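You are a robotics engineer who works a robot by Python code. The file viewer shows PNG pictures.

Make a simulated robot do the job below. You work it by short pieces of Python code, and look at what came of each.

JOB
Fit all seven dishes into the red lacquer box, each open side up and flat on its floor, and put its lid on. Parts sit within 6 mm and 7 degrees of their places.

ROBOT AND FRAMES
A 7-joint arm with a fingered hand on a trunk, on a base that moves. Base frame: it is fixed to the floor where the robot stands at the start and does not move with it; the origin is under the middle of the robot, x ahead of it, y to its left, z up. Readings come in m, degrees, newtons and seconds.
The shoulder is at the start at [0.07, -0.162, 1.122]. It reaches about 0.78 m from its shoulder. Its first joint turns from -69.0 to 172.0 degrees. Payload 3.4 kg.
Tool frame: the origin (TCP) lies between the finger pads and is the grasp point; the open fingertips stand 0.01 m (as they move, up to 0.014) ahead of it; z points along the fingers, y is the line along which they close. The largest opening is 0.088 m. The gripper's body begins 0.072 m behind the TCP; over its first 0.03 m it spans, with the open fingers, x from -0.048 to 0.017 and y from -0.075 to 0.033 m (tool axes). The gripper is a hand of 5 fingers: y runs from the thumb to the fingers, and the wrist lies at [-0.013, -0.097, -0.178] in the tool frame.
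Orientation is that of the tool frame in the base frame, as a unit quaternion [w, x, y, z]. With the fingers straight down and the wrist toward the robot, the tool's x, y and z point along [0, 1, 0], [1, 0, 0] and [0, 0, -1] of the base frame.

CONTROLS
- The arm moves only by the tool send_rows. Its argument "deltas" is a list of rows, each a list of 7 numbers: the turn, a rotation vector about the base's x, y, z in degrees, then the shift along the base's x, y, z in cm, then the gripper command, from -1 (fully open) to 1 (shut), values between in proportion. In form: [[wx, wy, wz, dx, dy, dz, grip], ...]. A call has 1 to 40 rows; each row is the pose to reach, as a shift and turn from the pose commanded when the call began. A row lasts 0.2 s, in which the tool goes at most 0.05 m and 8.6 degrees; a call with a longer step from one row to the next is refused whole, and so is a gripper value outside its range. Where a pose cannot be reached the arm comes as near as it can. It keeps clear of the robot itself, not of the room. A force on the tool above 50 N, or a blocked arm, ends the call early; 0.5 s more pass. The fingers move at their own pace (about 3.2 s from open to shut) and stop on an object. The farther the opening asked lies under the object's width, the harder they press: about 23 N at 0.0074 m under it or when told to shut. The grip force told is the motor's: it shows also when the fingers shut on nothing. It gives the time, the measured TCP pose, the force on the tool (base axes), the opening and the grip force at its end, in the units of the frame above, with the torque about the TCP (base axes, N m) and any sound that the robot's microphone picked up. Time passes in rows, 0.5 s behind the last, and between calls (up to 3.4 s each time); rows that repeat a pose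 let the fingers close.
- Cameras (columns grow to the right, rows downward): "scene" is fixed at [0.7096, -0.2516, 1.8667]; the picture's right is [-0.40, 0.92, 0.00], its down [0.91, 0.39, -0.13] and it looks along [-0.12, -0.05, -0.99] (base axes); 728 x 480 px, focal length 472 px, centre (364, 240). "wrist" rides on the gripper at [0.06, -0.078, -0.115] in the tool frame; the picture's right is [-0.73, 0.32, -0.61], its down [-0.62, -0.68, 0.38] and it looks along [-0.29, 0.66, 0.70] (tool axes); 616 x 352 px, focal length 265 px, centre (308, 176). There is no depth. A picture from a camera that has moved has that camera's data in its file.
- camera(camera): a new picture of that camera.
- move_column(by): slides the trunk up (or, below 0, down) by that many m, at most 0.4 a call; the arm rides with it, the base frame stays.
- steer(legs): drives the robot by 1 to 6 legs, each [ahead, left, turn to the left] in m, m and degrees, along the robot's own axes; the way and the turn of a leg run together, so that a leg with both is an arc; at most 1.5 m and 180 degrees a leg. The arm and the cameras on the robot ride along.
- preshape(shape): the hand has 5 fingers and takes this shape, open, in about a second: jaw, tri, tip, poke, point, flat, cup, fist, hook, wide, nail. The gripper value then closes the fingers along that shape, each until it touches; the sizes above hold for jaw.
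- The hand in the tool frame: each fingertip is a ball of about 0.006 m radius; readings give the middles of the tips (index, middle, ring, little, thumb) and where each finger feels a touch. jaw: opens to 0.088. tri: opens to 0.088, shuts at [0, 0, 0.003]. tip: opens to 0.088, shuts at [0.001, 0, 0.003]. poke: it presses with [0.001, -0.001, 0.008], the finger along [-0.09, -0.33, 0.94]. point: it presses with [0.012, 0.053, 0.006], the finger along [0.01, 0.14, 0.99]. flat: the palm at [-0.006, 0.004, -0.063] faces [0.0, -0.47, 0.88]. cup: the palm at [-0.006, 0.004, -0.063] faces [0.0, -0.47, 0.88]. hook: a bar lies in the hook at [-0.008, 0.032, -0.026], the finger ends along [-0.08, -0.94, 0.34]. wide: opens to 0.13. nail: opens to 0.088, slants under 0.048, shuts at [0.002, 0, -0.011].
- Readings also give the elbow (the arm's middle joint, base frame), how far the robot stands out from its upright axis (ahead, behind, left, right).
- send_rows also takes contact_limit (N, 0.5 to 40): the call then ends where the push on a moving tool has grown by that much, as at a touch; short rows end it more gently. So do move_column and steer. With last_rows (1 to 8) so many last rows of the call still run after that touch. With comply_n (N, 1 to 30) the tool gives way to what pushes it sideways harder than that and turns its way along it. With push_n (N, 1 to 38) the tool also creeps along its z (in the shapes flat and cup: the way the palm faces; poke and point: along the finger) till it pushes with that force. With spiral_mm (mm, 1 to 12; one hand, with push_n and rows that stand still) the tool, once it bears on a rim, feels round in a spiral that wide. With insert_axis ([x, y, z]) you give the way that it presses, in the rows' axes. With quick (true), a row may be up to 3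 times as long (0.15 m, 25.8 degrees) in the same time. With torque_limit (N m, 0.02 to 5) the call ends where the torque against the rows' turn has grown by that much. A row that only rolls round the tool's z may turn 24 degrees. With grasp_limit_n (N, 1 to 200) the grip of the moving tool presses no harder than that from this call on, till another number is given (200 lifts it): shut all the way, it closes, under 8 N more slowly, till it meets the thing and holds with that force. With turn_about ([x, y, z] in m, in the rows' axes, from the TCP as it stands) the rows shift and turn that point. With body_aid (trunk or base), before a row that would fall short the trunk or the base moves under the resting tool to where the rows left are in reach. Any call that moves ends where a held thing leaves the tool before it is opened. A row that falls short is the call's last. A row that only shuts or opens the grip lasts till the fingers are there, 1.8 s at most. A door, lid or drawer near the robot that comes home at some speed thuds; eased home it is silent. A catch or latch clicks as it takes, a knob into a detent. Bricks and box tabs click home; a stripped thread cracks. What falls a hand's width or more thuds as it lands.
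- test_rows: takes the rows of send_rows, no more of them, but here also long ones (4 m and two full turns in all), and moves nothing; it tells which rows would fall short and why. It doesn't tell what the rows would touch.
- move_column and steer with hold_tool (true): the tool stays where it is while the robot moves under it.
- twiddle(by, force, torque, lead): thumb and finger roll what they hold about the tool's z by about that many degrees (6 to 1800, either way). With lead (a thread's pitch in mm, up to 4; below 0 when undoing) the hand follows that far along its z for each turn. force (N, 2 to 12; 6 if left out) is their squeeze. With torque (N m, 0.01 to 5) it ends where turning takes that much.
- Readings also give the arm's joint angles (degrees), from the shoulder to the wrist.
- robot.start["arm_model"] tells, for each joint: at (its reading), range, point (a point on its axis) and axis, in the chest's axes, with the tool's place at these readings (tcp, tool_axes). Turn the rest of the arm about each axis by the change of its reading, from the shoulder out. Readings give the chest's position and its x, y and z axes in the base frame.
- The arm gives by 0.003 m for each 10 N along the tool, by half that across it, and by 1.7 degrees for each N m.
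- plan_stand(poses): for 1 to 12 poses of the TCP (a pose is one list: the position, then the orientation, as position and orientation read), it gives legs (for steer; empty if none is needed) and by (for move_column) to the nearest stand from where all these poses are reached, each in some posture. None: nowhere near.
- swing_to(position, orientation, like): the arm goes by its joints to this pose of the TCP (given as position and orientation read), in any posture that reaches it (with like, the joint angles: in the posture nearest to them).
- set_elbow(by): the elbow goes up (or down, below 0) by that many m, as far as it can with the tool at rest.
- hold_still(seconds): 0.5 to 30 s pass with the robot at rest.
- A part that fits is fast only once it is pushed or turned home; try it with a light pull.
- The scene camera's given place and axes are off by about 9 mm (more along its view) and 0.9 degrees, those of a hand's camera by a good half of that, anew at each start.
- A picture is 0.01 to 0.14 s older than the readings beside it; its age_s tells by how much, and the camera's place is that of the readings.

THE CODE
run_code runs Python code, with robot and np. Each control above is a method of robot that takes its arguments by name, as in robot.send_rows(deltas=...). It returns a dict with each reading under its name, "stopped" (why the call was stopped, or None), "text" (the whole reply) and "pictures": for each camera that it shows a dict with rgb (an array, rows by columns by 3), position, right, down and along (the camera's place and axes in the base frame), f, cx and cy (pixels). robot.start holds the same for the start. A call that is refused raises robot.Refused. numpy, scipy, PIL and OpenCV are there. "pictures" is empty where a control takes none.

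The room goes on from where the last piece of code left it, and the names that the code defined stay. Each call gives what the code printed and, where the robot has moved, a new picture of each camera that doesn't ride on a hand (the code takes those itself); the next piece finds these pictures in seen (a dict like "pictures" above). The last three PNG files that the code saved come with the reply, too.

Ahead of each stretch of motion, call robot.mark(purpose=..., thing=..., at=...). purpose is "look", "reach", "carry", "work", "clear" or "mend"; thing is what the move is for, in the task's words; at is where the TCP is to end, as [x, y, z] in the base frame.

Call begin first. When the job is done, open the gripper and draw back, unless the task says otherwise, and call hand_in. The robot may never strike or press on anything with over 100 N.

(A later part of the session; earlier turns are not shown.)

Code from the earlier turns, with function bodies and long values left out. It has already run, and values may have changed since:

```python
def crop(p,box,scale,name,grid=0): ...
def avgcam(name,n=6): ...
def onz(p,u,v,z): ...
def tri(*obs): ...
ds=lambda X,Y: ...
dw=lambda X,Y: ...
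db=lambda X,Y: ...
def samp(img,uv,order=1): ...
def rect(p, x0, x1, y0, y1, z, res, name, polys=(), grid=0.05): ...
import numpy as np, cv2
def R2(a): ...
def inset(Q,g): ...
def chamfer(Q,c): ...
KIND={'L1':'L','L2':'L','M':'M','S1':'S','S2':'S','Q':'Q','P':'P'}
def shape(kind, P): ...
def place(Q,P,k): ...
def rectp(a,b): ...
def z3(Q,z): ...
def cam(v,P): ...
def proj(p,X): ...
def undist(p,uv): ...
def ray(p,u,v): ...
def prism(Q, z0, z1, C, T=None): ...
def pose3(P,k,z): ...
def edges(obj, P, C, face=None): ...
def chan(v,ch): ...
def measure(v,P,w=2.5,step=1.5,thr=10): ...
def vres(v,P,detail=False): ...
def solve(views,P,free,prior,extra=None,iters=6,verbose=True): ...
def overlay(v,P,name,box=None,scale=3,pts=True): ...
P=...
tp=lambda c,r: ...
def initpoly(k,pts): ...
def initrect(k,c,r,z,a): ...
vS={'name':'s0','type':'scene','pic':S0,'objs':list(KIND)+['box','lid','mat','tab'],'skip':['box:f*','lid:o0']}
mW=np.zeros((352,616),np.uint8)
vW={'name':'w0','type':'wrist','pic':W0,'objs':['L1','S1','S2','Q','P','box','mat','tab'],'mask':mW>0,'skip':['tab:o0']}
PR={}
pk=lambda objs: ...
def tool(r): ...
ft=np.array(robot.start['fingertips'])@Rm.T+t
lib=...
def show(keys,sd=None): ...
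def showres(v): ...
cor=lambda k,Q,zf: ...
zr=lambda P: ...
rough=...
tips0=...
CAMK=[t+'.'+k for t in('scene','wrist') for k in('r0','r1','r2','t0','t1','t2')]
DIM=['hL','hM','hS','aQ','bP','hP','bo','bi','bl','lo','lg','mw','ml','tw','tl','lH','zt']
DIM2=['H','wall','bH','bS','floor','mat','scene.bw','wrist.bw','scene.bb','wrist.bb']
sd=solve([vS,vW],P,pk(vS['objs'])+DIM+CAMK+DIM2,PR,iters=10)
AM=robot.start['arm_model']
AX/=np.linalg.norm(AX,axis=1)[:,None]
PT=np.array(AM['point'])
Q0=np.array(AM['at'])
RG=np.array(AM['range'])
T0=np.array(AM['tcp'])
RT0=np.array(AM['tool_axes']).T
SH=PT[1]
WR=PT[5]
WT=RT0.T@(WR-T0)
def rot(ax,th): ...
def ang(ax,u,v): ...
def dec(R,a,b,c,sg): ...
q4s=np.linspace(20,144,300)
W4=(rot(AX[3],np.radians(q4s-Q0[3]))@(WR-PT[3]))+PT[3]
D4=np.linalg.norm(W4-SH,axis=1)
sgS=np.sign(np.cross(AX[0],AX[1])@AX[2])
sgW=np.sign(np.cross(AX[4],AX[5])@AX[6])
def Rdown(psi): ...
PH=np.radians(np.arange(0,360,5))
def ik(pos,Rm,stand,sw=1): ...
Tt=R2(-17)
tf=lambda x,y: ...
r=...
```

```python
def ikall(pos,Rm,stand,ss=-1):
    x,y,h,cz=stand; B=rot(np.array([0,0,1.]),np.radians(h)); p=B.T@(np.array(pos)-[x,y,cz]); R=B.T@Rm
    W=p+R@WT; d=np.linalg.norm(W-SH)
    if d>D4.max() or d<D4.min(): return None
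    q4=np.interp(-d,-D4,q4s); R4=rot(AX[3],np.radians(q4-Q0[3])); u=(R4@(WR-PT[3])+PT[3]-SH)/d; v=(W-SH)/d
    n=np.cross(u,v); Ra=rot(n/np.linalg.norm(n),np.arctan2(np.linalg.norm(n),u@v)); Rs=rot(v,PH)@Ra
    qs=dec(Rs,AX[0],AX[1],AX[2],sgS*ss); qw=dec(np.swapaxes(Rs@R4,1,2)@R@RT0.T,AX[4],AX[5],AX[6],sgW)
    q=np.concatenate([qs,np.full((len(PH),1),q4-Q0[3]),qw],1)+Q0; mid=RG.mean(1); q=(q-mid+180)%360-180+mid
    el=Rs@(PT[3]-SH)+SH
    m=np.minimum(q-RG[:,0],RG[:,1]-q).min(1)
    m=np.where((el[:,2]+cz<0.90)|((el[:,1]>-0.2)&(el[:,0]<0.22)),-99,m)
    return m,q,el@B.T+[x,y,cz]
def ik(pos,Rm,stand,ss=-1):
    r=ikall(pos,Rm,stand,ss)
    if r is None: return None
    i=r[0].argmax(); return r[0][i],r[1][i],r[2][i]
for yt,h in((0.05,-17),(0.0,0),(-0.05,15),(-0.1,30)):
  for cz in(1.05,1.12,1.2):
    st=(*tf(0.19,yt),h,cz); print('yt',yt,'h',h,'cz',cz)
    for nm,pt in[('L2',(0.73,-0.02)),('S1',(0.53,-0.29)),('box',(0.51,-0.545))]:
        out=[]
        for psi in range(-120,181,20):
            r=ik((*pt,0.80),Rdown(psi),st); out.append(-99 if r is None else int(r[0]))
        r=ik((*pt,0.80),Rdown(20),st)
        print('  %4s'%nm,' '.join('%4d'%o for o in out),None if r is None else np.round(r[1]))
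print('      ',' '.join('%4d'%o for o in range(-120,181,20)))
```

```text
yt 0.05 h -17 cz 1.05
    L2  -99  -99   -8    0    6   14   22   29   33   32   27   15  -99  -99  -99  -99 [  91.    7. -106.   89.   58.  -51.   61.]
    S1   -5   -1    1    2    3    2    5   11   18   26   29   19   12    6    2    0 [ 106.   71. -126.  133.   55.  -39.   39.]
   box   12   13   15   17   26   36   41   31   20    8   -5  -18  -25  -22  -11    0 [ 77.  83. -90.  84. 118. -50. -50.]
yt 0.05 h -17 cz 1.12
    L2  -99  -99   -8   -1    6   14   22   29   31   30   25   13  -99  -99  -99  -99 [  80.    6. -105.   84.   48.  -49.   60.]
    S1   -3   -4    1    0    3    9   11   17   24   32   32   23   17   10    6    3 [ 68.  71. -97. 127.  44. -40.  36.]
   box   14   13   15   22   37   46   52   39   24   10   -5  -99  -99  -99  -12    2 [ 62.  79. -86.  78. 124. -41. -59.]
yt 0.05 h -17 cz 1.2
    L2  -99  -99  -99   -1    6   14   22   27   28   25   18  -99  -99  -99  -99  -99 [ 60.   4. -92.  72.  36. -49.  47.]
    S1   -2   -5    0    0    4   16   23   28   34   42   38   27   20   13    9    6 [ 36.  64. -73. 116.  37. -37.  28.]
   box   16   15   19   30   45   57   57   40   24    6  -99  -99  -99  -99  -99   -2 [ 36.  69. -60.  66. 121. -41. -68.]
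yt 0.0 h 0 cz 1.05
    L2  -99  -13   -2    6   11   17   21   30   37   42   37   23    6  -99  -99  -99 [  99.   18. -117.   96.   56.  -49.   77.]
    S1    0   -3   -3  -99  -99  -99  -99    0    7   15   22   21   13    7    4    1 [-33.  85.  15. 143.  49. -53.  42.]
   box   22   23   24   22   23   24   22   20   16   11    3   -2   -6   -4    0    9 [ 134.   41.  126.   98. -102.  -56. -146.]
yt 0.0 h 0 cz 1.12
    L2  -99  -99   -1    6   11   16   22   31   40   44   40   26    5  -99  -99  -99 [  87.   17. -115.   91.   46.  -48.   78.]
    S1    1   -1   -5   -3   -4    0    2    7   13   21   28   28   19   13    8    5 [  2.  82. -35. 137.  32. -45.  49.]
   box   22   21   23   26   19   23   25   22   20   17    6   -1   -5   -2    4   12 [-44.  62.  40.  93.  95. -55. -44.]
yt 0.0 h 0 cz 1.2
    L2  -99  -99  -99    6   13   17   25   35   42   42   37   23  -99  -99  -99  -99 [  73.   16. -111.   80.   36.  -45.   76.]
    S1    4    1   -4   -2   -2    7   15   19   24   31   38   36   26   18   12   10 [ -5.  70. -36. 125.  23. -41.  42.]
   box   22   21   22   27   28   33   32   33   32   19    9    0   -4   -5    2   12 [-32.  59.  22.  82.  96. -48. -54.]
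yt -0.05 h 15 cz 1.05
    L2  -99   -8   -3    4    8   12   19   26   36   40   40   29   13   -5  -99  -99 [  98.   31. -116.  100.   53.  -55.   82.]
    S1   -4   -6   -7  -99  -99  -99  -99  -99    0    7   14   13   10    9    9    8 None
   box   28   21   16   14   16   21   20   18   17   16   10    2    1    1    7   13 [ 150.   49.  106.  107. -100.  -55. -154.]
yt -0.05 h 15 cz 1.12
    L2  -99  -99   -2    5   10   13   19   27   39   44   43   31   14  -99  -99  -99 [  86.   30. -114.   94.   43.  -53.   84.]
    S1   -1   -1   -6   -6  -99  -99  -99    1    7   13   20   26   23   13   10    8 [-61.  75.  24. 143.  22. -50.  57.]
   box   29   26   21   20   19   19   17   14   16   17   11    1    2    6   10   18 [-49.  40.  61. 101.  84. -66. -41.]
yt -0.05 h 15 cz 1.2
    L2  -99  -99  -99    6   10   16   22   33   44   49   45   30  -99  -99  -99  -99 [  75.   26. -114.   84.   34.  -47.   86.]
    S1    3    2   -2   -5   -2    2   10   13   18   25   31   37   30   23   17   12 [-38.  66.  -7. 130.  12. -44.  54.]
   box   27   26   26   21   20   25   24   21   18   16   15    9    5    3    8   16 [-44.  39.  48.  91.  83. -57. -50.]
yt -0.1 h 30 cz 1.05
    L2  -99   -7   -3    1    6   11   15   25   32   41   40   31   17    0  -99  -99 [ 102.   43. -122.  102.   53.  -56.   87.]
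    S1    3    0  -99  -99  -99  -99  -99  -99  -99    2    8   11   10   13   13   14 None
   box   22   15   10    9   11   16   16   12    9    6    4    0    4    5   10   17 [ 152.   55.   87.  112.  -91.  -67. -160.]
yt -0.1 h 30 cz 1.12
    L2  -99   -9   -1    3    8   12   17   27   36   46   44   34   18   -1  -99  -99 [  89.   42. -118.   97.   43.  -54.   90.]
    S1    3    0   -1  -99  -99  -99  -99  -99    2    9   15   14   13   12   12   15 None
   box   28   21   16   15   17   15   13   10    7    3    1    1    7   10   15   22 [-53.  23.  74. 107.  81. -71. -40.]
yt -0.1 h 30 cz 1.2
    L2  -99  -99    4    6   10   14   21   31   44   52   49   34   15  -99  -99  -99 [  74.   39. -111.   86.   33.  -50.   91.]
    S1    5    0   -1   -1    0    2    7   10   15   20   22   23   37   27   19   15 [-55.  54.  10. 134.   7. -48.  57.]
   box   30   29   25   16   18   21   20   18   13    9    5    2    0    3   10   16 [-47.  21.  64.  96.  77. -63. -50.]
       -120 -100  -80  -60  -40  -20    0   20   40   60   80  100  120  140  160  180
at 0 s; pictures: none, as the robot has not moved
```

```python
LAY={'A':([(2,-2),(2,2),(0,0)],90),'B':([(-2,2),(2,2),(0,0)],180),'Se':([(-2,2),(-2,0),(-1,1)],-90),'Q':([(0,0),(-1,1),(-2,0),(-1,-1)],45),
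'Sc':([(0,0),(-1,-1),(1,-1)],0),'P':([(2,-2),(1,-1),(-1,-1),(0,-2)],0),'M':([(0,-2),(-2,-2),(-2,0)],135)}
wrap=lambda a,c=0:(a-c+180)%360-180+c
def slot(s,rho):
    c=R2(rho+P['box.a'])@np.mean(LAY[s][0],0)*P['bi']/4+[P['box.x'],P['box.y']]; return c,LAY[s][1]+rho+P['box.a']
def wallpt(k,i):
    Q=shape(KIND[k],P); a,b=Q[i],Q[(i+1)%len(Q)]; e=(b-a)/np.linalg.norm(b-a); n=np.array([e[1],-e[0]])
    return n*(a@n-0.0014),np.degrees(np.arctan2(n[1],n[0]))
def option(k,s,rho,psi0,psi1,thumb_in):
    c,a=slot(s,rho); c0=np.array([P[k+'.x'],P[k+'.y']]); a0=P[k+'.a']; sym={'Q':90,'P':180}.get(k,360)
    for i in range(len(shape(KIND[k],P))):
        g,n=wallpt(k,i); p0=wrap(n+a0+(0 if thumb_in else 180),psi0)
        if abs(p0-psi0)<8:
            d=(a-a0-(psi1-psi0)+sym/2)%sym-sym/2+(psi1-psi0); assert abs(p0+d-psi1)<8,(k,p0,d)
            return (c0+R2(a0)@g,p0),(c+R2(a0+d)@g,p0+d),i
    raise Exception(k)
plans={
'180a':(180,[('L1','B',26,-59,0),('L2','A',26,31,1),('P','P',-19,-104,1),('S2','Sc',26,-59,1),('S1','Se',51,-59,0),('Q','Q',68,31,1),('M','M',26,-104,0)]),
'180b':(180,[('L1','B',-19,-104,1),('L2','A',-19,-14,0),('P','P',-19,-104,1),('S2','Sc',26,-59,1),('M','M',26,-104,0),('Q','Q',68,-59,1),('S1','Se',96,-14,1)]),
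'0a':(0,[('M','M',-19,31,1),('L2','B',26,-59,1),('L1','A',26,31,0),('P','P',-19,-104,0),('S1','Sc',141,-59,0),('Q','Q',-22,-59,0),('S2','Se',-19,-14,0)]),
'270a':(270,[('L1','B',-19,-14,1),('L2','A',-19,76,0),('P','P',-19,-14,1),('S2','Sc',26,31,1),('S1','Se',51,31,0),('Q','Q',-22,-59,0),('M','M',26,-14,0)]),
'270b':(270,[('L1','B',-19,-14,1),('L2','A',-64,31,1),('P','P',-19,-14,1),('S2','Sc',26,31,1),('S1','Se',51,31,0),('Q','Q',-22,-59,0),('M','M',26,-14,0)])}
import itertools
def marg(poses,st,z=0.80):
    o=[]
    for p,psi in poses:
        r=ik((*p,z),Rdown(psi),st); o.append(-99 if r is None else r[0])
    return np.array(o)
for nm,(rho,L) in plans.items():
    poses=[x for k,s,a,b,t in L for x in option(k,s,rho,a,b,t)[:2]]; res=[]
    for xt,yt,h,cz in itertools.product((0.15,0.2),(-0.15,-0.08,0,0.06,0.12),(-25,-17,-5,10,25),(1.12,1.2,1.27,1.33)):
        st=(*tf(xt,yt),h,cz); m=np.minimum(marg(poses,st),marg(poses,st,0.86)); res.append((m.min(),(xt,yt,h,cz),m))
    res.sort(key=lambda x:-x[0])
    for r_ in res[:4]: print(nm,r_[1],np.round(r_[2]))
```

```text
180a (0.15, 0.06, -5, 1.12) [42. 29. 34. 18. 14. 19. 23. 28. 30. 36. 25. 20. 30. 15.]
180a (0.2, 0.12, -17, 1.12) [41. 29. 33. 22. 12. 16. 15. 25. 31. 31. 23. 11. 24. 11.]
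180a (0.15, 0, 10, 1.2) [47. 23. 41. 19. 10. 24. 26. 29. 26. 33. 36. 31. 28. 23.]
180a (0.15, 0, 25, 1.2) [43. 21. 43. 14.  9. 32. 18. 23. 15. 28. 31. 23. 23. 35.]
180b (0.15, 0.06, -5, 1.12) [28. 40. 19. 22. 14. 19. 23. 28. 30. 15. 25. 34. 18. 39.]
180b (0.2, 0.12, -17, 1.12) [28. 36. 18. 21. 12. 16. 15. 25. 24. 11. 23. 30. 16. 22.]
180b (0.15, 0, -5, 1.2) [30. 31. 18. 24. 13. 12. 30. 21. 32. 11. 33. 29. 29. 45.]
180b (0.15, 0, 10, 1.2) [28. 38. 17. 17. 10. 24. 26. 29. 28. 23. 36. 33. 31. 40.]
0a (0.2, 0.06, -17, 1.2) [10. 24. 16. 24. 44. 16.  7. 23.  8. 30. 22. 20.  6. 26.]
0a (0.2, 0.06, -17, 1.12) [ 9. 20. 22. 17. 39. 20.  4. 21.  4. 22. 21. 17.  9. 19.]
0a (0.2, 0.06, -25, 1.12) [ 4. 22.  9. 18. 42. 19.  9. 14.  4. 20. 23. 13. 10. 21.]
0a (0.15, 0, -5, 1.12) [14. 15. 20. 18. 41. 25.  8. 26.  4. 24. 18. 15. 12. 14.]
270a (0.2, -0.15, 25, 1.27) [23. 28. 17.  7.  4. 21. 22. 19. 18. 24.  8.  9. 27.  8.]
270a (0.2, -0.08, 10, 1.2) [22. 29. 16.  4.  3. 18. 21. 17. 12. 24.  8.  8. 24.  2.]
270a (0.15, -0.15, 25, 1.2) [25. 25. 19.  9.  6. 16. 24. 16. 16. 22.  9. 12. 29.  1.]
270a (0.2, -0.08, -5, 1.2) [26. 46.  4.  8.  8. 21. 26. 33. 17. 40. 11.  1. 19.  2.]
270b (0.2, 0.06, -5, 1.2) [27. 55.  8. 18.  9. 24. 20. 26. 27. 39. 21. 20. 24. 20.]
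270b (0.15, 0, 25, 1.2) [27. 26.  8. 13.  9. 20. 18. 18. 15. 21. 17. 19. 23. 14.]
270b (0.15, 0.06, -5, 1.12) [28. 42.  8. 10. 14. 23. 23. 21. 30. 30. 21. 20. 30. 21.]
270b (0.2, 0.06, 10, 1.2) [25. 31.  7. 12.  6. 23. 11. 22. 16. 19. 17. 17. 20. 16.]
at 0 s; pictures: none, as the robot has not moved
```

```python
rho,L=plans['270b']; L=L+[('L1','B',-64,-59,0)]
poses=[x for k,s,a,b,t in L for x in option(k,s,rho,a,b,t)[:2]]; res=[]
for xt,yt,h,cz in itertools.product((0.13,0.15,0.17,0.19),(0.03,0.06,0.09,0.12),(-15,-10,-5,0,5),(1.12,1.16)):
    st=(*tf(xt,yt),h,cz); m=np.minimum(marg(poses,st),marg(poses,st,0.86)); res.append((m.min(),(xt,yt,h,cz),m))
res.sort(key=lambda x:-x[0])
for r_ in res[:14]: print(r_[1],np.round(r_[2]))
st=(*tf(0.16,0.06),-5,1.1225)
for (p_,psi) in poses:
    r=ik((*p_,0.8),Rdown(psi),st); print(p_,round(psi),round(r[0]),np.round(r[1]),r[2])
```

```text
(0.19, 0.09, -10, 1.12) [27. 43.  8. 10. 10. 23. 15. 19. 27. 29. 21. 20. 25. 18.  9. 25.]
(0.19, 0.06, -5, 1.16) [27. 49.  8. 18.  9. 21. 18. 21. 24. 37. 20. 20. 25. 16.  8. 26.]
(0.17, 0.06, -5, 1.12) [26. 43.  8. 16. 12. 24. 18. 18. 26. 31. 19. 20. 27. 17.  9. 25.]
(0.19, 0.06, -10, 1.16) [27. 50.  8. 19. 11. 25. 21. 31. 26. 37. 20. 17. 27. 19.  8. 21.]
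(0.15, 0.06, -5, 1.12) [28. 42.  8. 10. 14. 23. 23. 21. 30. 30. 21. 20. 30. 21.  9. 26.]
(0.19, 0.06, -5, 1.12) [24. 44.  8. 17.  8. 23. 14. 16. 21. 28. 17. 17. 26. 13.  9. 25.]
(0.17, 0.03, 0, 1.16) [26. 50.  8. 22.  9. 22. 21. 20. 24. 33. 18. 20. 26. 16.  8. 26.]
(0.17, 0.06, -5, 1.16) [28. 49.  7. 14. 13. 24. 22. 23. 29. 36. 22. 20. 28. 18.  8. 26.]
(0.19, 0.03, 0, 1.16) [24. 40.  7. 22.  8. 23. 17. 17. 20. 27. 16. 16. 24. 14.  8. 25.]
(0.17, 0.06, 0, 1.16) [27. 51.  9. 13. 11. 24. 18. 18. 26. 30. 22. 23. 26. 16.  7. 30.]
(0.15, 0.03, 0, 1.16) [29. 49.  7. 19. 12. 21. 25. 22. 28. 38. 20. 21. 29. 16.  8. 27.]
(0.15, 0.03, 5, 1.16) [27. 44.  7. 19. 11. 26. 22. 16. 25. 28. 20. 23. 27. 16.  8. 30.]
(0.19, 0.06, 0, 1.16) [25. 42.  8. 18.  8. 25. 14. 16. 22. 26. 18. 19. 24. 15.  7. 29.]
(0.17, 0.03, 5, 1.16) [25. 36.  7. 19.  8. 23. 18. 19. 23. 24. 18. 19. 24. 14.  7. 30.]
[ 0.7833 -0.2005] -19 30 [  87.   31. -115.   77.   51.  -51.   84.] [ 0.4922 -0.3124  1.0944]
[ 0.6083 -0.569 ] -14 52 [ 66.  76. -91.  64. 102. -29.  -8.] [ 0.2935 -0.4541  1.0818]
[ 0.7816 -0.0686] -64 9 [  90.   -9. -137.   46.   89.  -72.  120.] [ 0.534  -0.1143  1.1017]
[ 0.5344 -0.5875] 31 14 [ 61.  71. -87.  31. 147. -67. -94.] [ 0.3132 -0.4457  1.0625]
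[ 0.6065 -0.2092] -19 14 [  94.   50. -129.  124.   30.  -67.  112.] [ 0.4246 -0.3931  1.12  ]
[ 0.4543 -0.5564] -14 26 [-36.  56.  41.  92.  71. -55. -12.] [ 0.1295 -0.4146  0.9859]
[ 0.6182 -0.059 ] 26 26 [  80.   39. -110.  118.   34.  -53.   71.] [ 0.4638 -0.3474  1.0706]
[ 0.4976 -0.5261] 31 30 [-20.  85.  -5.  72. 134. -50. -78.] [ 0.2171 -0.4619  1.0869]
[ 0.5212 -0.312 ] 51 33 [ 10.  82. -34. 111. 100. -40. -45.] [ 0.2332 -0.4598  1.0719]
[ 0.5647 -0.486 ] 31 35 [ 45.  81. -67.  73. 127. -46. -66.] [ 0.2616 -0.4589  1.0782]
[ 0.6191 -0.3183] -22 26 [  89.   66. -120.  114.   33.  -55.   92.] [ 0.3481 -0.4391  1.1067]
[ 0.5083 -0.4678] -59 20 [ 95.  -1. 127. 115. -30. -46. -94.] [ 0.5339 -0.1982  1.1338]
[0.644  0.0211] 26 29 [  87.   20. -116.  107.   37.  -52.   82.] [ 0.5158 -0.2636  1.0941]
[ 0.4339 -0.4554] -14 21 [-45.  47.  43. 119.  56. -59.   6.] [ 0.0823 -0.3803  0.9679]
[ 0.7342 -0.1504] -64 10 [  97.    9. -137.   77.   77.  -70.  134.] [ 0.5315 -0.2102  1.142 ]
[ 0.5552 -0.5231] -59 26 [ 89.   3. 119.  97. -44. -42. -73.] [ 0.5298 -0.2192  1.1047]
at 0 s; pictures: none, as the robot has not moved
```

```python
def ik(pos,Rm,stand,ss=-1):
    r=ikall(pos,Rm,stand,ss)
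    if r is None: return None
    m=np.where((r[1][:,2]>70)|(r[1][:,4]<-20),-99,r[0])
    i=m.argmax(); return m[i],r[1][i],r[2][i]
plans['270c']=(270,plans['270b'][1]+[('L1','B',-64,-59,0)])
for nm in('270c','180a','180b','0a'):
    rho,L=plans[nm]
    poses=[x for k,s,a,b,t in L for x in option(k,s,rho,a,b,t)[:2]]; res=[]
    for xt,yt,h,cz in itertools.product((0.12,0.16,0.2),(-0.02,0.04,0.1),(-25,-15,-5,5),(1.12,1.17,1.22)):
        st=(*tf(xt,yt),h,cz); m=np.minimum(marg(poses,st),marg(poses,st,0.85)); res.append((m.min(),(xt,yt,h,cz),m))
    res.sort(key=lambda x:-x[0])
    for r_ in res[:5]: print(nm,r_[1],np.round(r_[2]))
    if nm=='270c':
        xt,yt,h,cz=res[0][1]; st=(*tf(xt,yt),h,cz)
        for (p_,psi) in poses:
            r=ik((*p_,0.8),Rdown(psi),st); print(p_,round(psi),round(r[0]),np.round(r[1]),r[2])
```

```text
270c (0.2, 0.04, -5, 1.22) [27. 60.  9. 22.  9. 27. 26. 31. 28. 42. 21. 16. 26. 22.  9. 26.]
270c (0.2, 0.04, -5, 1.17) [24. 53.  8. 24.  7. 22. 20. 22. 22. 41. 19.  9. 25. 16.  9. 20.]
270c (0.2, 0.04, 5, 1.22) [25. 39.  8. 21.  6. 22. 20. 19. 25. 27. 22. 10. 22. 18.  8. 18.]
270c (0.16, 0.04, 5, 1.17) [27. 43.  7. 17. 10. 21. 21. 18. 24. 27. 23.  6. 26. 16.  9. 16.]
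270c (0.2, 0.1, -5, 1.12) [24. 46.  8.  8.  6. 17.  9. 14. 19. 24. 18.  5. 19. 13.  8. 14.]
[ 0.7833 -0.2005] -19 31 [  73.   26. -114.   73.   37.  -50.   95.] [ 0.5219 -0.3208  1.1263]
[ 0.6083 -0.569 ] -14 63 [ 40.  72. -77.  65.  93. -16.  -1.] [ 0.3163 -0.4773  1.1344]
[ 0.7816 -0.0686] -64 9 [  73.  -14. -132.   33.   76.  -71.  122.] [ 0.5423 -0.1131  1.1148]
[ 0.5344 -0.5875] 31 22 [ 27.  67. -50.  37. 137. -59. -98.] [ 0.3149 -0.4662  1.1024]
[ 0.6065 -0.2092] -19 11 [  79.   39. -135.  117.   15.  -70.  128.] [ 0.4891 -0.3827  1.1547]
[ 0.4543 -0.5564] -14 32 [-34.  44.  33.  90.  65. -46. -20.] [ 0.1434 -0.4029  1.0328]
[ 0.6182 -0.059 ] 26 28 [  70.   29. -119.  110.   14.  -52.   87.] [ 0.5079 -0.3362  1.1129]
[ 0.4976 -0.5261] 31 37 [-18.  73. -10.  72. 127. -43. -83.] [ 0.2299 -0.4771  1.1211]
[ 0.5212 -0.312 ] 51 36 [ -7.  68. -27. 108.  84. -37. -45.] [ 0.2447 -0.4671  1.0927]
[ 0.5647 -0.486 ] 31 42 [  8.  71. -34.  73. 118. -39. -69.] [ 0.2732 -0.4746  1.1108]
[ 0.6191 -0.3183] -22 25 [  71.   59. -120.  110.   14.  -56.  109.] [ 0.4027 -0.4505  1.1494]
[ 0.5083 -0.4678] -59 20 [  63.   79. -115.  111.   16.  -61.  127.] [ 0.3005 -0.4884  1.1723]
[0.644  0.0211] 26 27 [  73.   13. -120.   98.   22.  -53.   90.] [ 0.5429 -0.2554  1.1158]
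[ 0.4339 -0.4554] -14 27 [-38.  28.  35. 113.  47. -54. -10.] [ 0.1013 -0.3293  0.996 ]
[ 0.7342 -0.1504] -64 11 [  83.    5. -135.   70.   67.  -70.  142.] [ 0.5622 -0.2163  1.1605]
[ 0.5552 -0.5231] -59 31 [  65.   76. -113.   95.   26.  -50.  116.] [ 0.3191 -0.4848  1.1693]
180a (0.2, 0.04, -15, 1.22) [46. 32. 12. 40. 12.  4. 28. 25. 32. 36. 35. 30. 27.  8.]
180a (0.16, 0.04, 5, 1.22) [50. 21. 40. 22. 13.  4. 27. 22. 31. 44. 33. 22. 27.  7.]
180a (0.2, 0.1, -25, 1.12) [41. 28. 17. 29. 17.  3. 23. 24. 33. 31. 24. 15. 27.  6.]
180a (0.2, 0.1, -15, 1.17) [44. 34. 30. 30. 13.  2. 21. 28. 33. 38. 29. 16. 27.  7.]
180a (0.2, 0.04, -25, 1.12) [42. 21.  4. 33. 15.  1. 29. 17. 27. 26. 29. 28. 20.  4.]
180b (0.16, 0.04, -5, 1.22) [33. 20. 20. 27. 15.  6. 32. 29. 31.  9. 31. 37. 29. 22.]
180b (0.16, 0.04, -25, 1.12) [20. 12.  5. 34. 19.  5. 32. 21. 20.  6. 22. 29. 23. 33.]
180b (0.2, 0.04, -25, 1.22) [21. 18.  5. 37. 15.  6. 31. 25. 20.  9. 31. 32. 30. 29.]
180b (0.12, -0.02, 5, 1.22) [34. 19. 23. 24. 15.  4. 33. 24. 33.  7. 32. 35. 31. 35.]
180b (0.2, 0.04, -15, 1.22) [30. 18. 14. 30. 12.  4. 28. 25. 27.  8. 35. 34. 32. 42.]
0a (0.16, 0.04, -5, 1.17) [17. 23. 28. 21. 45. 19.  7. 11.  6. 21. 23. 10.  7. 21.]
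0a (0.2, 0.04, -15, 1.17) [ 8. 28. 18. 18. 42. 25.  6. 10.  8. 24. 20. 15.  7. 20.]
0a (0.2, 0.04, -15, 1.22) [ 8. 28. 12. 24. 46. 22.  6. 14. 11. 30. 22. 21.  6. 26.]
0a (0.2, 0.04, -15, 1.12) [ 8. 21. 21. 15. 40. 23.  5.  5.  6. 17. 18.  5. 10. 15.]
0a (0.16, -0.02, 5, 1.22) [16. 19. 24. 20. 48. 30.  5. 12. 13. 17. 20.  9.  6. 21.]
at 0 s; pictures: none, as the robot has not moved
```

```python
robot.mark(purpose='reach',thing='large blue triangular dish',at=[0.78,-0.07,0.86])
r=robot.steer(legs=[[0.194,-0.009,-5]]); print(r['text'])
r1=r; W1,_=avgcam('wrist',4); S1,_=avgcam('scene',4)
r=robot.move_column(by=0.08); print(r['text'])
r2=r; W2,_=avgcam('wrist',4); S2,_=avgcam('scene',4)
def mkview(name,typ,pic,objs,**kw):
    v=dict(name=name,type=typ,pic=pic,objs=objs,**kw)
    if typ=='wrist': addnoise(name)
    return v
def addnoise(name):
    for i in range(3):
        P[name+'.r%d'%i]=0.;P[name+'.t%d'%i]=0.;PR[name+'.r%d'%i]=(0,0.08);PR[name+'.t%d'%i]=(0,0.0005)
v1=mkview('w1','wrist',W1,['L1','S1','Q','P','box','mat','tab','lid'],mask=mW>0,skip=['tab:o0','mat:o1'])
v2=mkview('w2','wrist',W2,['L1','S1','Q','P','box','mat','tab','lid'],mask=mW>0,skip=['tab:o0','mat:o1'])
overlay(v1,P,'a.png',None,3);overlay(v2,P,'b.png',None,3)
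```

```text
clock: 2.0
position: [0.4739, -0.4887, 1.0904]
orientation: [-0.002, 0.737, 0.676, 0.0]
force: [0.1, 0.2, 0.8]
moment: [-0.01, 0.0, 0.0]
grip_width: 0.0876
grip_force: 0.0
shape: jaw
fingertips: [[0.0045, 0.0489, 0.0021], [-0.0091, 0.0499, 0.0036], [-0.0232, 0.0502, 0.0005], [-0.0364, 0.0476, -0.0161], [-0.0005, -0.05, 0.0007]]
joint angles: [48.4, 125.5, -41.2, 113.6, 117.0, -55.0, -1.8]
elbow: [0.1192, -0.4369, 1.2442]
trunk travel left (down, up): [-0.608, 0.332]
robot x, y, heading: [0.1972, -0.0202, -4.9]
stands out: [0.382, 0.261, 0.261, 0.516]
chest position: [0.1943, -0.0207, 1.1227]
chest axes: [[0.9964, -0.0844, -0.0001], [0.0844, 0.9964, 0.0025], [-0.0001, -0.0025, 1.0]]
clock: 3.5
position: [0.4733, -0.4894, 1.1691]
orientation: [-0.002, 0.737, 0.676, 0.0]
force: [0.0, 0.1, 0.4]
moment: [-0.03, 0.01, 0.02]
grip_width: 0.0876
grip_force: 0.0
shape: jaw
fingertips: [[0.0045, 0.0489, 0.0021], [-0.0091, 0.0499, 0.0036], [-0.0232, 0.0502, 0.0005], [-0.0364, 0.0476, -0.0161], [-0.0005, -0.05, 0.0007]]
joint angles: [48.2, 125.7, -41.1, 113.5, 117.3, -54.9, -2.0]
elbow: [0.1181, -0.4385, 1.3263]
trunk travel left (down, up): [-0.688, 0.252]
robot x, y, heading: [0.1973, -0.0202, -4.9]
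stands out: [0.381, 0.261, 0.261, 0.516]
chest position: [0.1934, -0.0198, 1.2008]
chest axes: [[0.9964, -0.0845, 0.0005], [0.0845, 0.9964, 0.0026], [-0.0007, -0.0025, 1.0]]
at 4 s; pictures: scene, a.png, b.png
```

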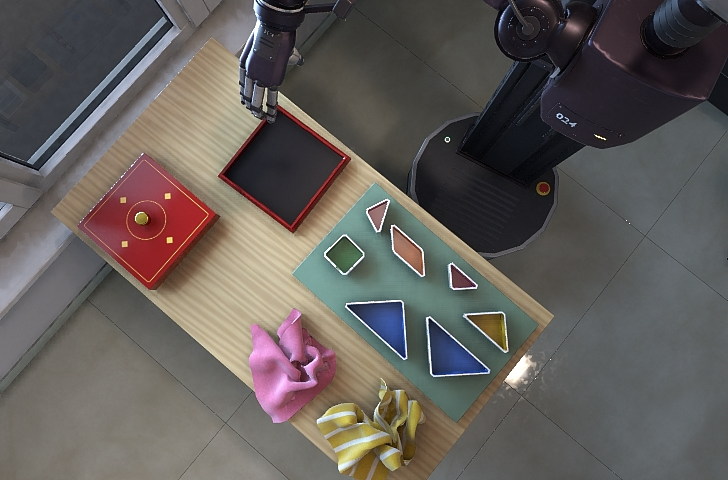

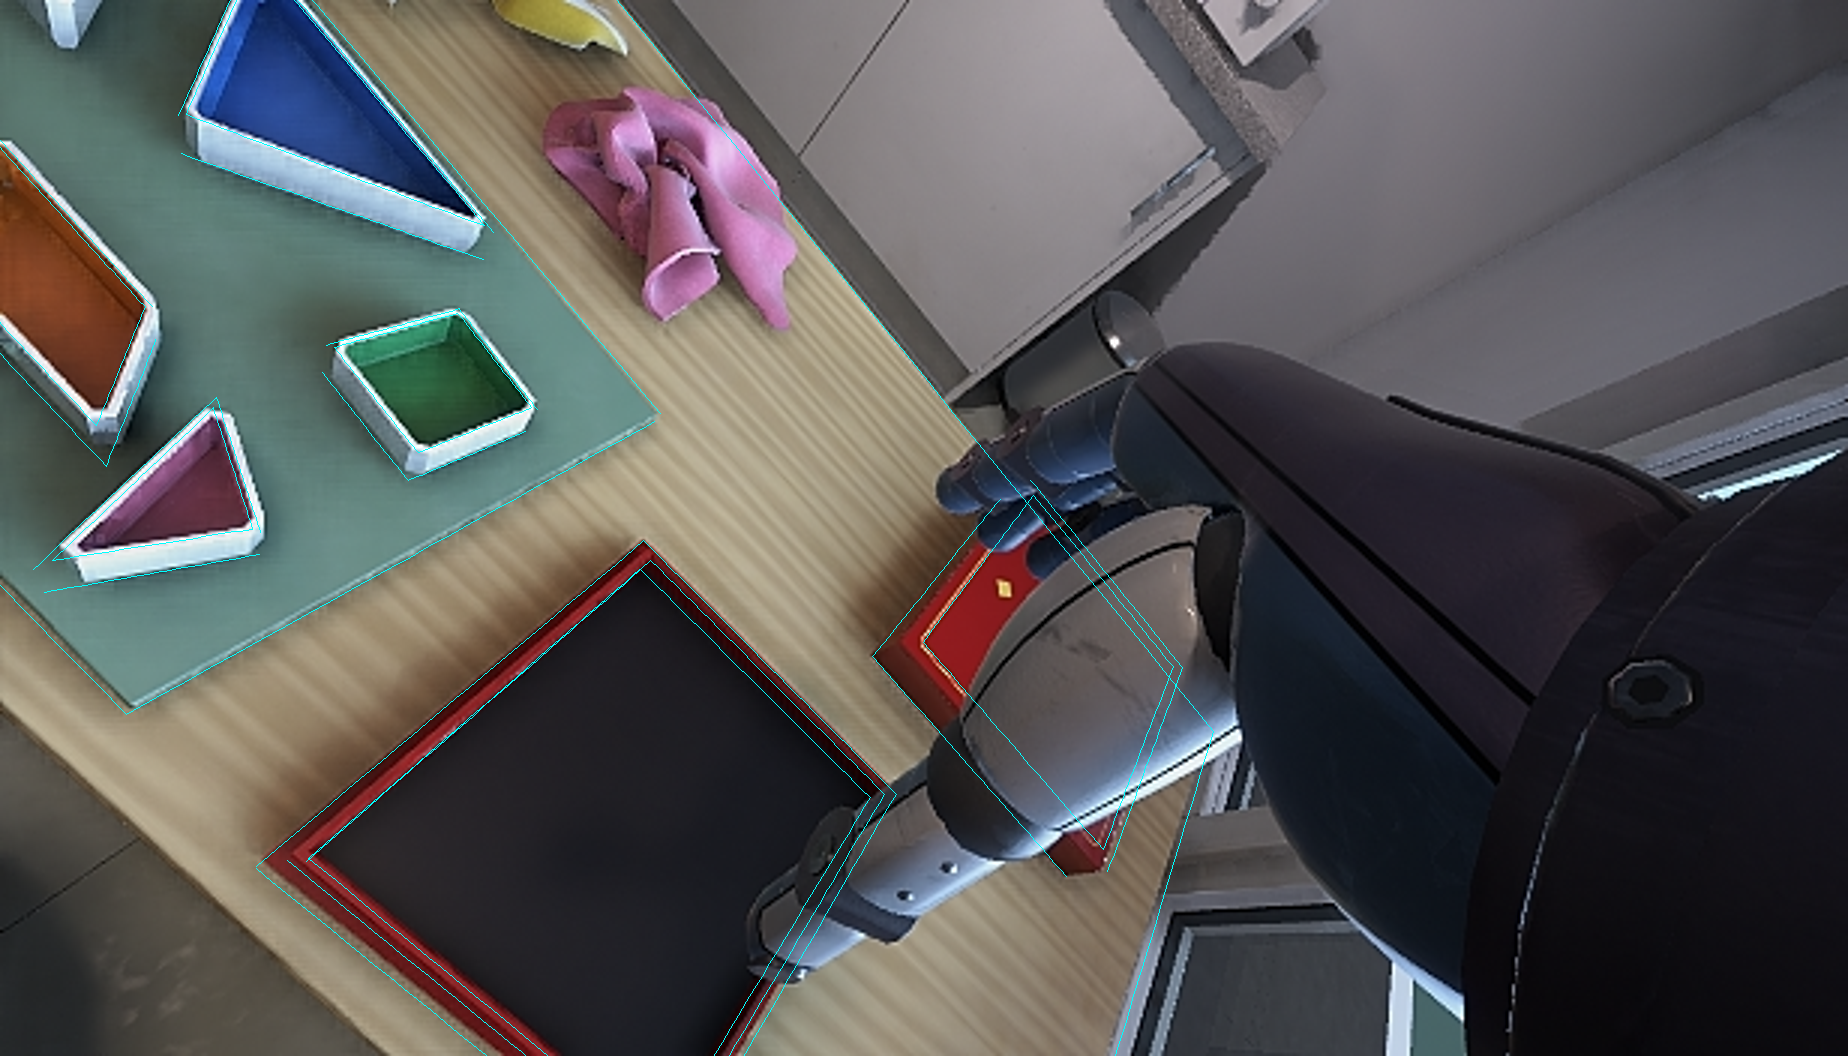

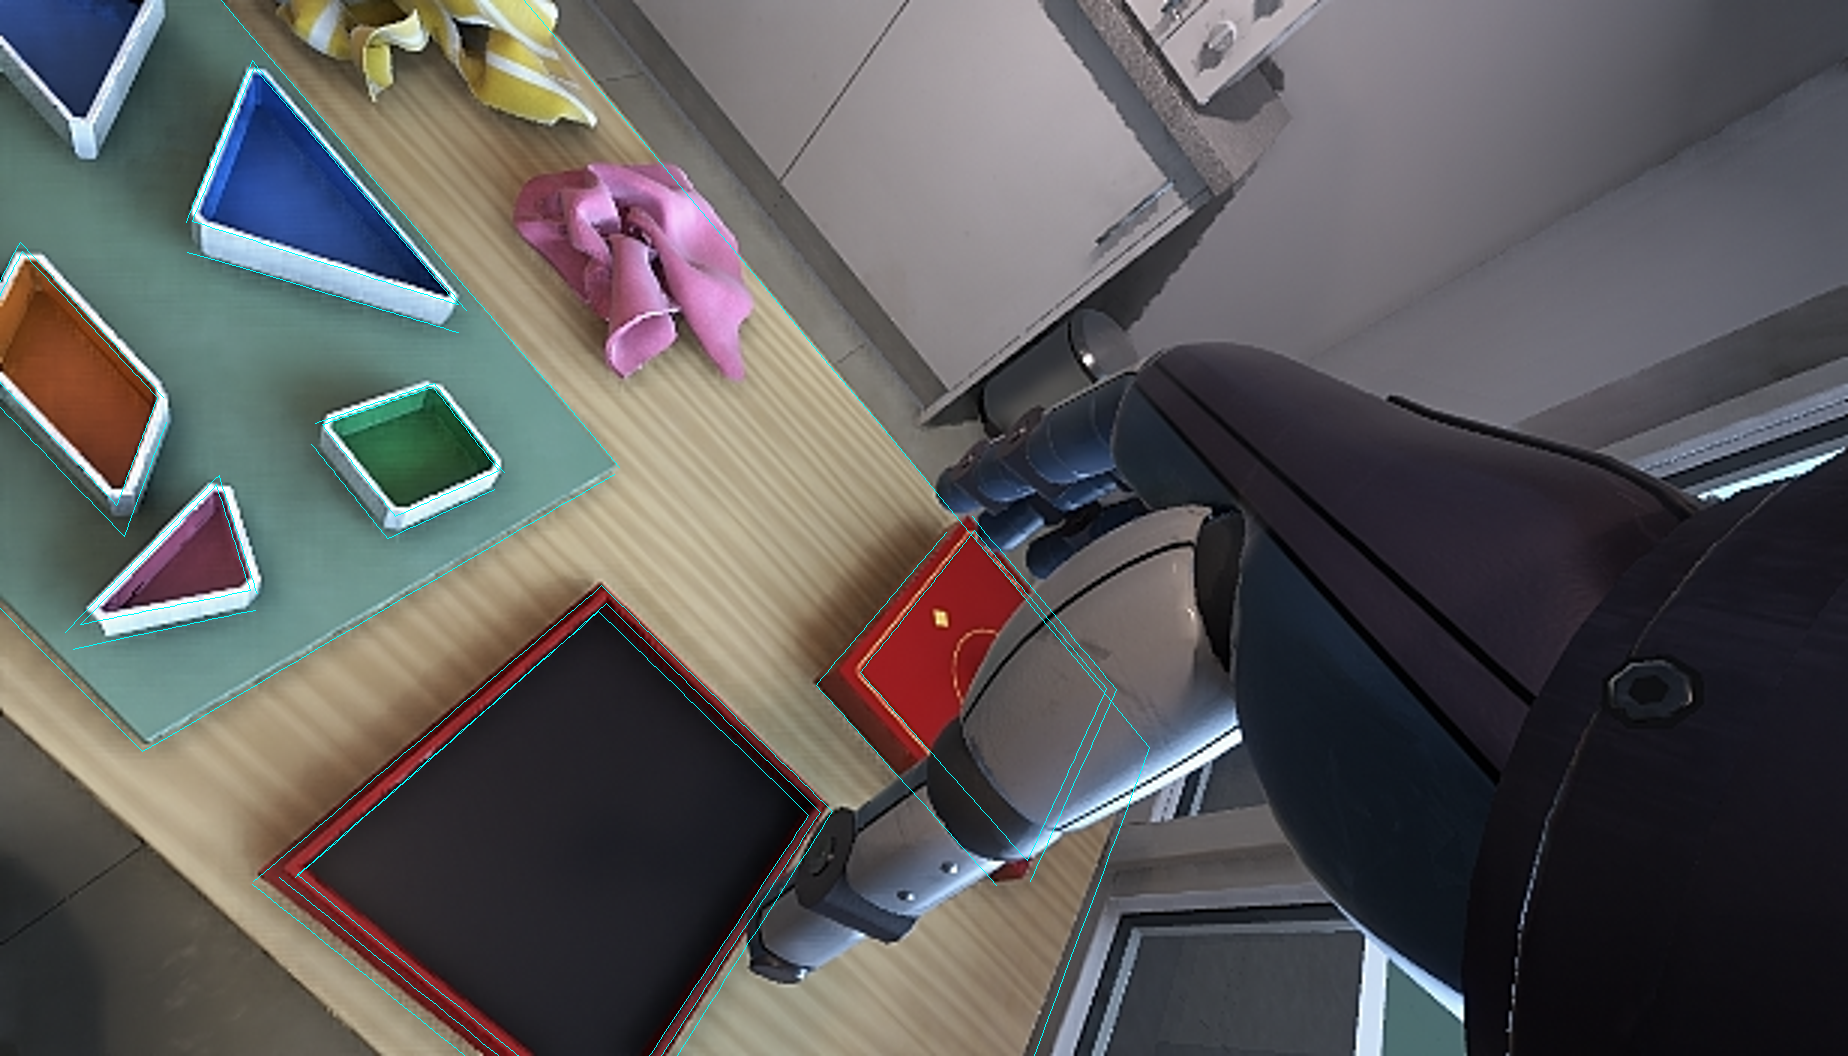

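```python
v2['objs'].append('L2')
P['tab.z']=P['zt']; PR['tab.z']=(0.77,0.02); PR['mat']=(0.003,0.001); addnoise('w0')
nk=lambda vs:[v['name']+'.'+k for v in vs if v['name']+'.r0' in P for k in('r0','r1','r2','t0','t1','t2')]
for v in(v1,v2):
    v['skip']=['tab:o0','mat:o1','box:i1','box:f2','box:i0','box:i2','box:f3']
    PRx=dict(PR); PRx.update({k:(0,PR[k][1]*10) for k in nk([v])})
    for w_ in(4,2): measure(v,P,w=w_); solve([v],P,nk([v]),PRx)
    measure(v,P,w=1.5)
VS=[vS,vW,v1,v2]
for it in range(2):
    sd=solve(VS,P,pk(vS['objs'])+DIM+CAMK+DIM2+nk(VS)+['tab.z'],PR,iters=10)
    for v in VS: measure(v,P,w=1.5)
show(sd,sd)
for v in VS: showres(v)
gam=lambda p,g=0.6:dict(p,rgb=(255*(p['rgb']/255.)**g).astype(np.uint8))
crop(gam(W1),(75,170,310,352),7,'a.png',10); overlay(v1,P,'b.png',(0,0,400,352),4)
```

```text
cost 379.0
cost 278.0
cost 414.6
cost 301.1
cost 712.4
cost 687.0
L1.x=0.7576(0.0020), L1.y=-0.1888(0.0016), L1.a=71.1696(0.1995), L2.x=0.7660(0.0023), L2.y=-0.0249(0.0020), L2.a=-108.7727(0.2166), M.x=0.6746(0.0023), M.y=0.0385(0.0020), M.a=71.0135(0.3543), S1.x=0.5366(0.0012), S1.y=-0.2954(0.0009), S1.a=-174.4972(0.2332), S2.x=0.6019(0.0019), S2.y=-0.0655(0.0016), S2.a=-108.8829(0.3580), Q.x=0.6527(0.0015), Q.y=-0.3305(0.0011), Q.a=-112.0400(0.2718), P.x=0.5880(0.0015), P.y=-0.2002(0.0012), P.a=-108.8868(0.2182), box.x=0.5142(0.0011), box.y=-0.5467(0.0008), box.a=-14.1129(0.1920), lid.x=0.7560(0.0020), lid.y=-0.7825(0.0019), lid.a=-16.9693(0.2068), mat.x=0.6827(0.0019), mat.y=-0.1425(0.0015), mat.a=-18.9415(0.1893), tab.x=0.7104(0.0016), tab.y=-0.4241(0.0013), tab.a=-17.0478(0.1894), hL=0.0992(0.0004), hM=0.0694(0.0005), hS=0.0480(0.0002), aQ=0.0692(0.0003), bP=0.0983(0.0005), hP=0.0485(0.0003), bo=0.2263(0.0009), bi=0.2046(0.0007), bl=0.2144(0.0008), lo=0.2261(0.0010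), lg=0.2043(0.0008), mw=0.2929(0.0011), ml=0.5055(0.0018), tw=0.5774(0.0021), tl=1.0738(0.0039), lH=0.0364(0.0005), zt=0.7565(0.0016), scene.r0=-0.8250(0.0746), scene.r1=0.0684(0.0682), scene.r2=0.4914(0.1874), scene.t0=-0.0061(0.0018), scene.t1=0.0044(0.0018), scene.t2=-0.0013(0.0029), wrist.r0=0.0518(0.1245), wrist.r1=0.0289(0.0974), wrist.r2=-0.4851(0.1392), wrist.t0=0.0005(0.0005), wrist.t1=0.0017(0.0006), wrist.t2=-0.0063(0.0012), H=0.0260(0.0002), wall=0.0027(0.0001), bH=0.0224(0.0004), bS=0.0119(0.0006), floor=0.0068(0.0004), mat=0.0105(0.0004), scene.bw=0.2300(0.0358), wrist.bw=0.2115(0.0456), scene.bb=0.1291(0.0748), wrist.bb=0.1609(0.0848), w0.r0=0.0542(0.0530), w0.r1=-0.0511(0.0543), w0.r2=0.0562(0.0497), w0.t0=-0.0004(0.0004), w0.t1=0.0002(0.0004), w0.t2=0.0007(0.0004), w1.r0=0.0122(0.0506), w1.r1=-0.0109(0.0526), w1.r2=-0.0244(0.0484), w1.t0=-0.0002(0.0004), w1.t1=0.0002(0.0004), w1.t2=0.0004(0.0004), w2.r0=-0.0637(0.0510), w2.r1=0.0635(0.0527), w2.r2=-0.0571(0.0487), w2.t0=0.0006(0.0004), w2.t1=-0.0003(0.0004), w2.t2=-0.0011(0.0003), tab.z=0.7547(0.0018)
s0 L1:o0 0.07/0.07 L1:o1 -0.03/0.09 L1:o2 -0.23/0.15 L1:i0 0.03/0.08 L1:i1 0.03/0.11 L1:i2 -0.17/0.11 L2:o0 -0.03/0.08 L2:o2 -0.13/0.10 L2:i0 0.03/0.07 L2:i1 0.13/0.11 L2:i2 0.03/0.10 M:o1 0.07/0.10 M:i0 0.03/0.08 M:i1 0.03/0.12 M:i2 0.03/0.08 S1:o0 0.17/0.11 S1:o1 0.17/0.09 S1:i0 0.03/0.23 S1:i1 0.13/0.07 S1:i2 -0.17/0.10 S2:o0 0.07/0.08 S2:o2 0.07/0.08 S2:i0 0.03/0.10 S2:i1 0.13/0.13 S2:i2 -0.07/0.11 Q:o0 0.17/0.00 Q:o1 0.07/0.28 Q:o3 -0.13/0.09 Q:i0 0.23/0.00 Q:i1 0.23/0.00 Q:i2 -0.27/0.33 Q:i3 -0.07/0.12 P:o0 0.22/0.10 P:o3 0.07/0.10 P:i0 0.13/0.13 P:i1 0.03/0.12 P:i2 -0.07/0.08 P:i3 0.03/0.16 box:o1 -0.13/0.07 box:o2 0.07/0.12 box:s0 0.07/0.05 box:s3 0.07/0.06 box:l1 0.20/0.22 box:l2 -0.10/0.05 box:i0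 -0.10/0.07 box:i1 0.10/0.20 box:i2 -0.10/0.20 box:i3 -0.00/0.16 lid:o1 -0.03/0.15 lid:o2 0.17/0.22 lid:o3 -0.73/0.30 lid:g0 0.00/0.05 lid:g1 0.00/0.05 lid:g2 -0.10/0.06 lid:g3 -0.00/0.07 mat:o0 -0.30/0.09 mat:o1 0.00/0.10 mat:o2 0.00/0.11 mat:o3 -0.20/0.10 tab:o0 0.00/0.32 tab:o1 0.00/0.25 tab:o2 0.00/0.39 tab:o3 0.00/0.12 [array([ 1.385 , -1.7323]), array([ 2.3027, -1.2557]), array([ 0.3571, -1.1451])]
w0 L1:o0 0.09/0.14 L1:o1 -0.21/0.17 L1:o2 0.59/0.14 L1:i0 -0.09/0.10 L1:i1 0.11/0.10 L1:i2 -0.09/0.12 S1:o0 0.19/0.05 S1:o1 0.09/0.14 S1:o2 -0.01/0.09 S1:i0 -0.09/0.15 S1:i1 -0.09/0.05 S1:i2 0.01/0.10 S2:o0 -0.11/0.16 S2:o1 -0.11/0.44 S2:i0 0.01/0.09 S2:i1 0.11/0.07 Q:o0 -0.01/0.28 Q:o1 -0.16/0.13 Q:o2 0.09/0.09 Q:o3 0.04/0.14 Q:i0 0.01/0.08 Q:i1 0.01/0.19 Q:i2 0.01/0.07 Q:i3 0.01/0.18 P:o0 -0.06/0.18 P:o1 0.19/0.22 P:o2 -0.11/0.08 P:o3 0.04/0.14 P:i0 0.06/0.10 P:i1 0.11/0.11 P:i2 0.01/0.06 P:i3 0.11/0.15 box:o3 0.14/0.05 box:s2 0.04/0.08 box:t1 -0.01/0.07 box:l3 -0.20/0.06 box:i2 -0.40/0.16 box:i3 0.10/0.12 box:f1 -0.00/0.17 mat:o0 0.00/0.12 mat:o3 -0.10/0.20 tab:o1 -0.05/0.29 [array([0.7727, 0.7778]), array([-0.8008, -0.053 ]), array([ 1.6052, -3.5122])]
w1 L1:o0 -0.11/0.06 L1:o1 0.04/0.14 L1:o2 0.39/0.19 L1:i0 0.11/0.06 L1:i1 0.01/0.14 L1:i2 -0.19/0.15 S1:o0 0.19/0.08 S1:o1 -0.11/0.14 S1:o2 0.19/0.15 S1:i0 -0.39/0.13 S1:i1 0.11/0.17 S1:i2 -0.09/0.11 Q:o0 -0.21/0.07 Q:o1 -0.21/0.10 Q:o2 0.09/0.08 Q:o3 0.09/0.17 Q:i0 0.21/0.08 Q:i1 0.06/0.18 Q:i2 0.11/0.06 Q:i3 -0.29/0.18 P:o0 -0.21/0.07 P:o1 -0.11/0.11 P:o2 0.09/0.11 P:i0 0.11/0.08 P:i1 0.01/0.10 P:i2 0.01/0.08 box:o3 -0.06/0.20 box:s2 0.04/0.08 box:t1 0.04/0.06 box:l3 0.00/0.08 box:i3 1.10/0.65 box:f0 -0.00/0.13 box:f1 0.20/0.15 mat:o0 0.00/0.12 mat:o3 0.10/0.11 tab:o1 0.00/0.18 lid:o2 0.04/0.10 lid:o3 0.14/0.05 lid:g2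 -0.00/0.06 lid:g3 0.20/0.15 []
w2 L1:o0 -0.11/0.06 L1:o1 -0.01/0.17 L1:o2 0.19/0.15 L1:i0 0.01/0.08 L1:i1 0.01/0.14 L1:i2 -0.09/0.15 S1:o0 0.09/0.10 S1:o1 -0.11/0.13 S1:o2 0.24/0.18 S1:i0 -0.39/0.16 S1:i1 0.11/0.18 S1:i2 -0.19/0.10 Q:o0 -0.31/0.07 Q:o1 -0.21/0.12 Q:o2 0.09/0.09 Q:o3 0.09/0.17 Q:i0 0.21/0.08 Q:i1 0.01/0.15 Q:i2 0.11/0.09 Q:i3 -0.14/0.22 P:o0 -0.11/0.16 P:o1 -0.11/0.13 P:o2 0.09/0.10 P:i0 0.11/0.08 P:i1 0.01/0.13 P:i2 -0.09/0.09 P:i3 -0.19/0.14 box:o3 -0.16/0.19 box:s0 -0.06/0.08 box:s1 -0.06/0.09 box:s2 0.04/0.08 box:l3 -0.00/0.14 box:i3 0.70/0.52 box:f0 -0.10/0.30 box:f1 -0.10/0.27 mat:o0 0.10/0.12 mat:o3 0.10/0.08 tab:o1 0.00/0.26 lid:o2 0.04/0.39 lid:o3 0.04/0.07 lid:g2 -0.00/0.08 lid:g3 0.10/0.10 L2:o0 -0.31/0.19 L2:o1 -0.31/0.22 L2:i0 0.11/0.07 L2:i1 0.11/0.08 []
at 4 s; pictures: a.png, b.png
```

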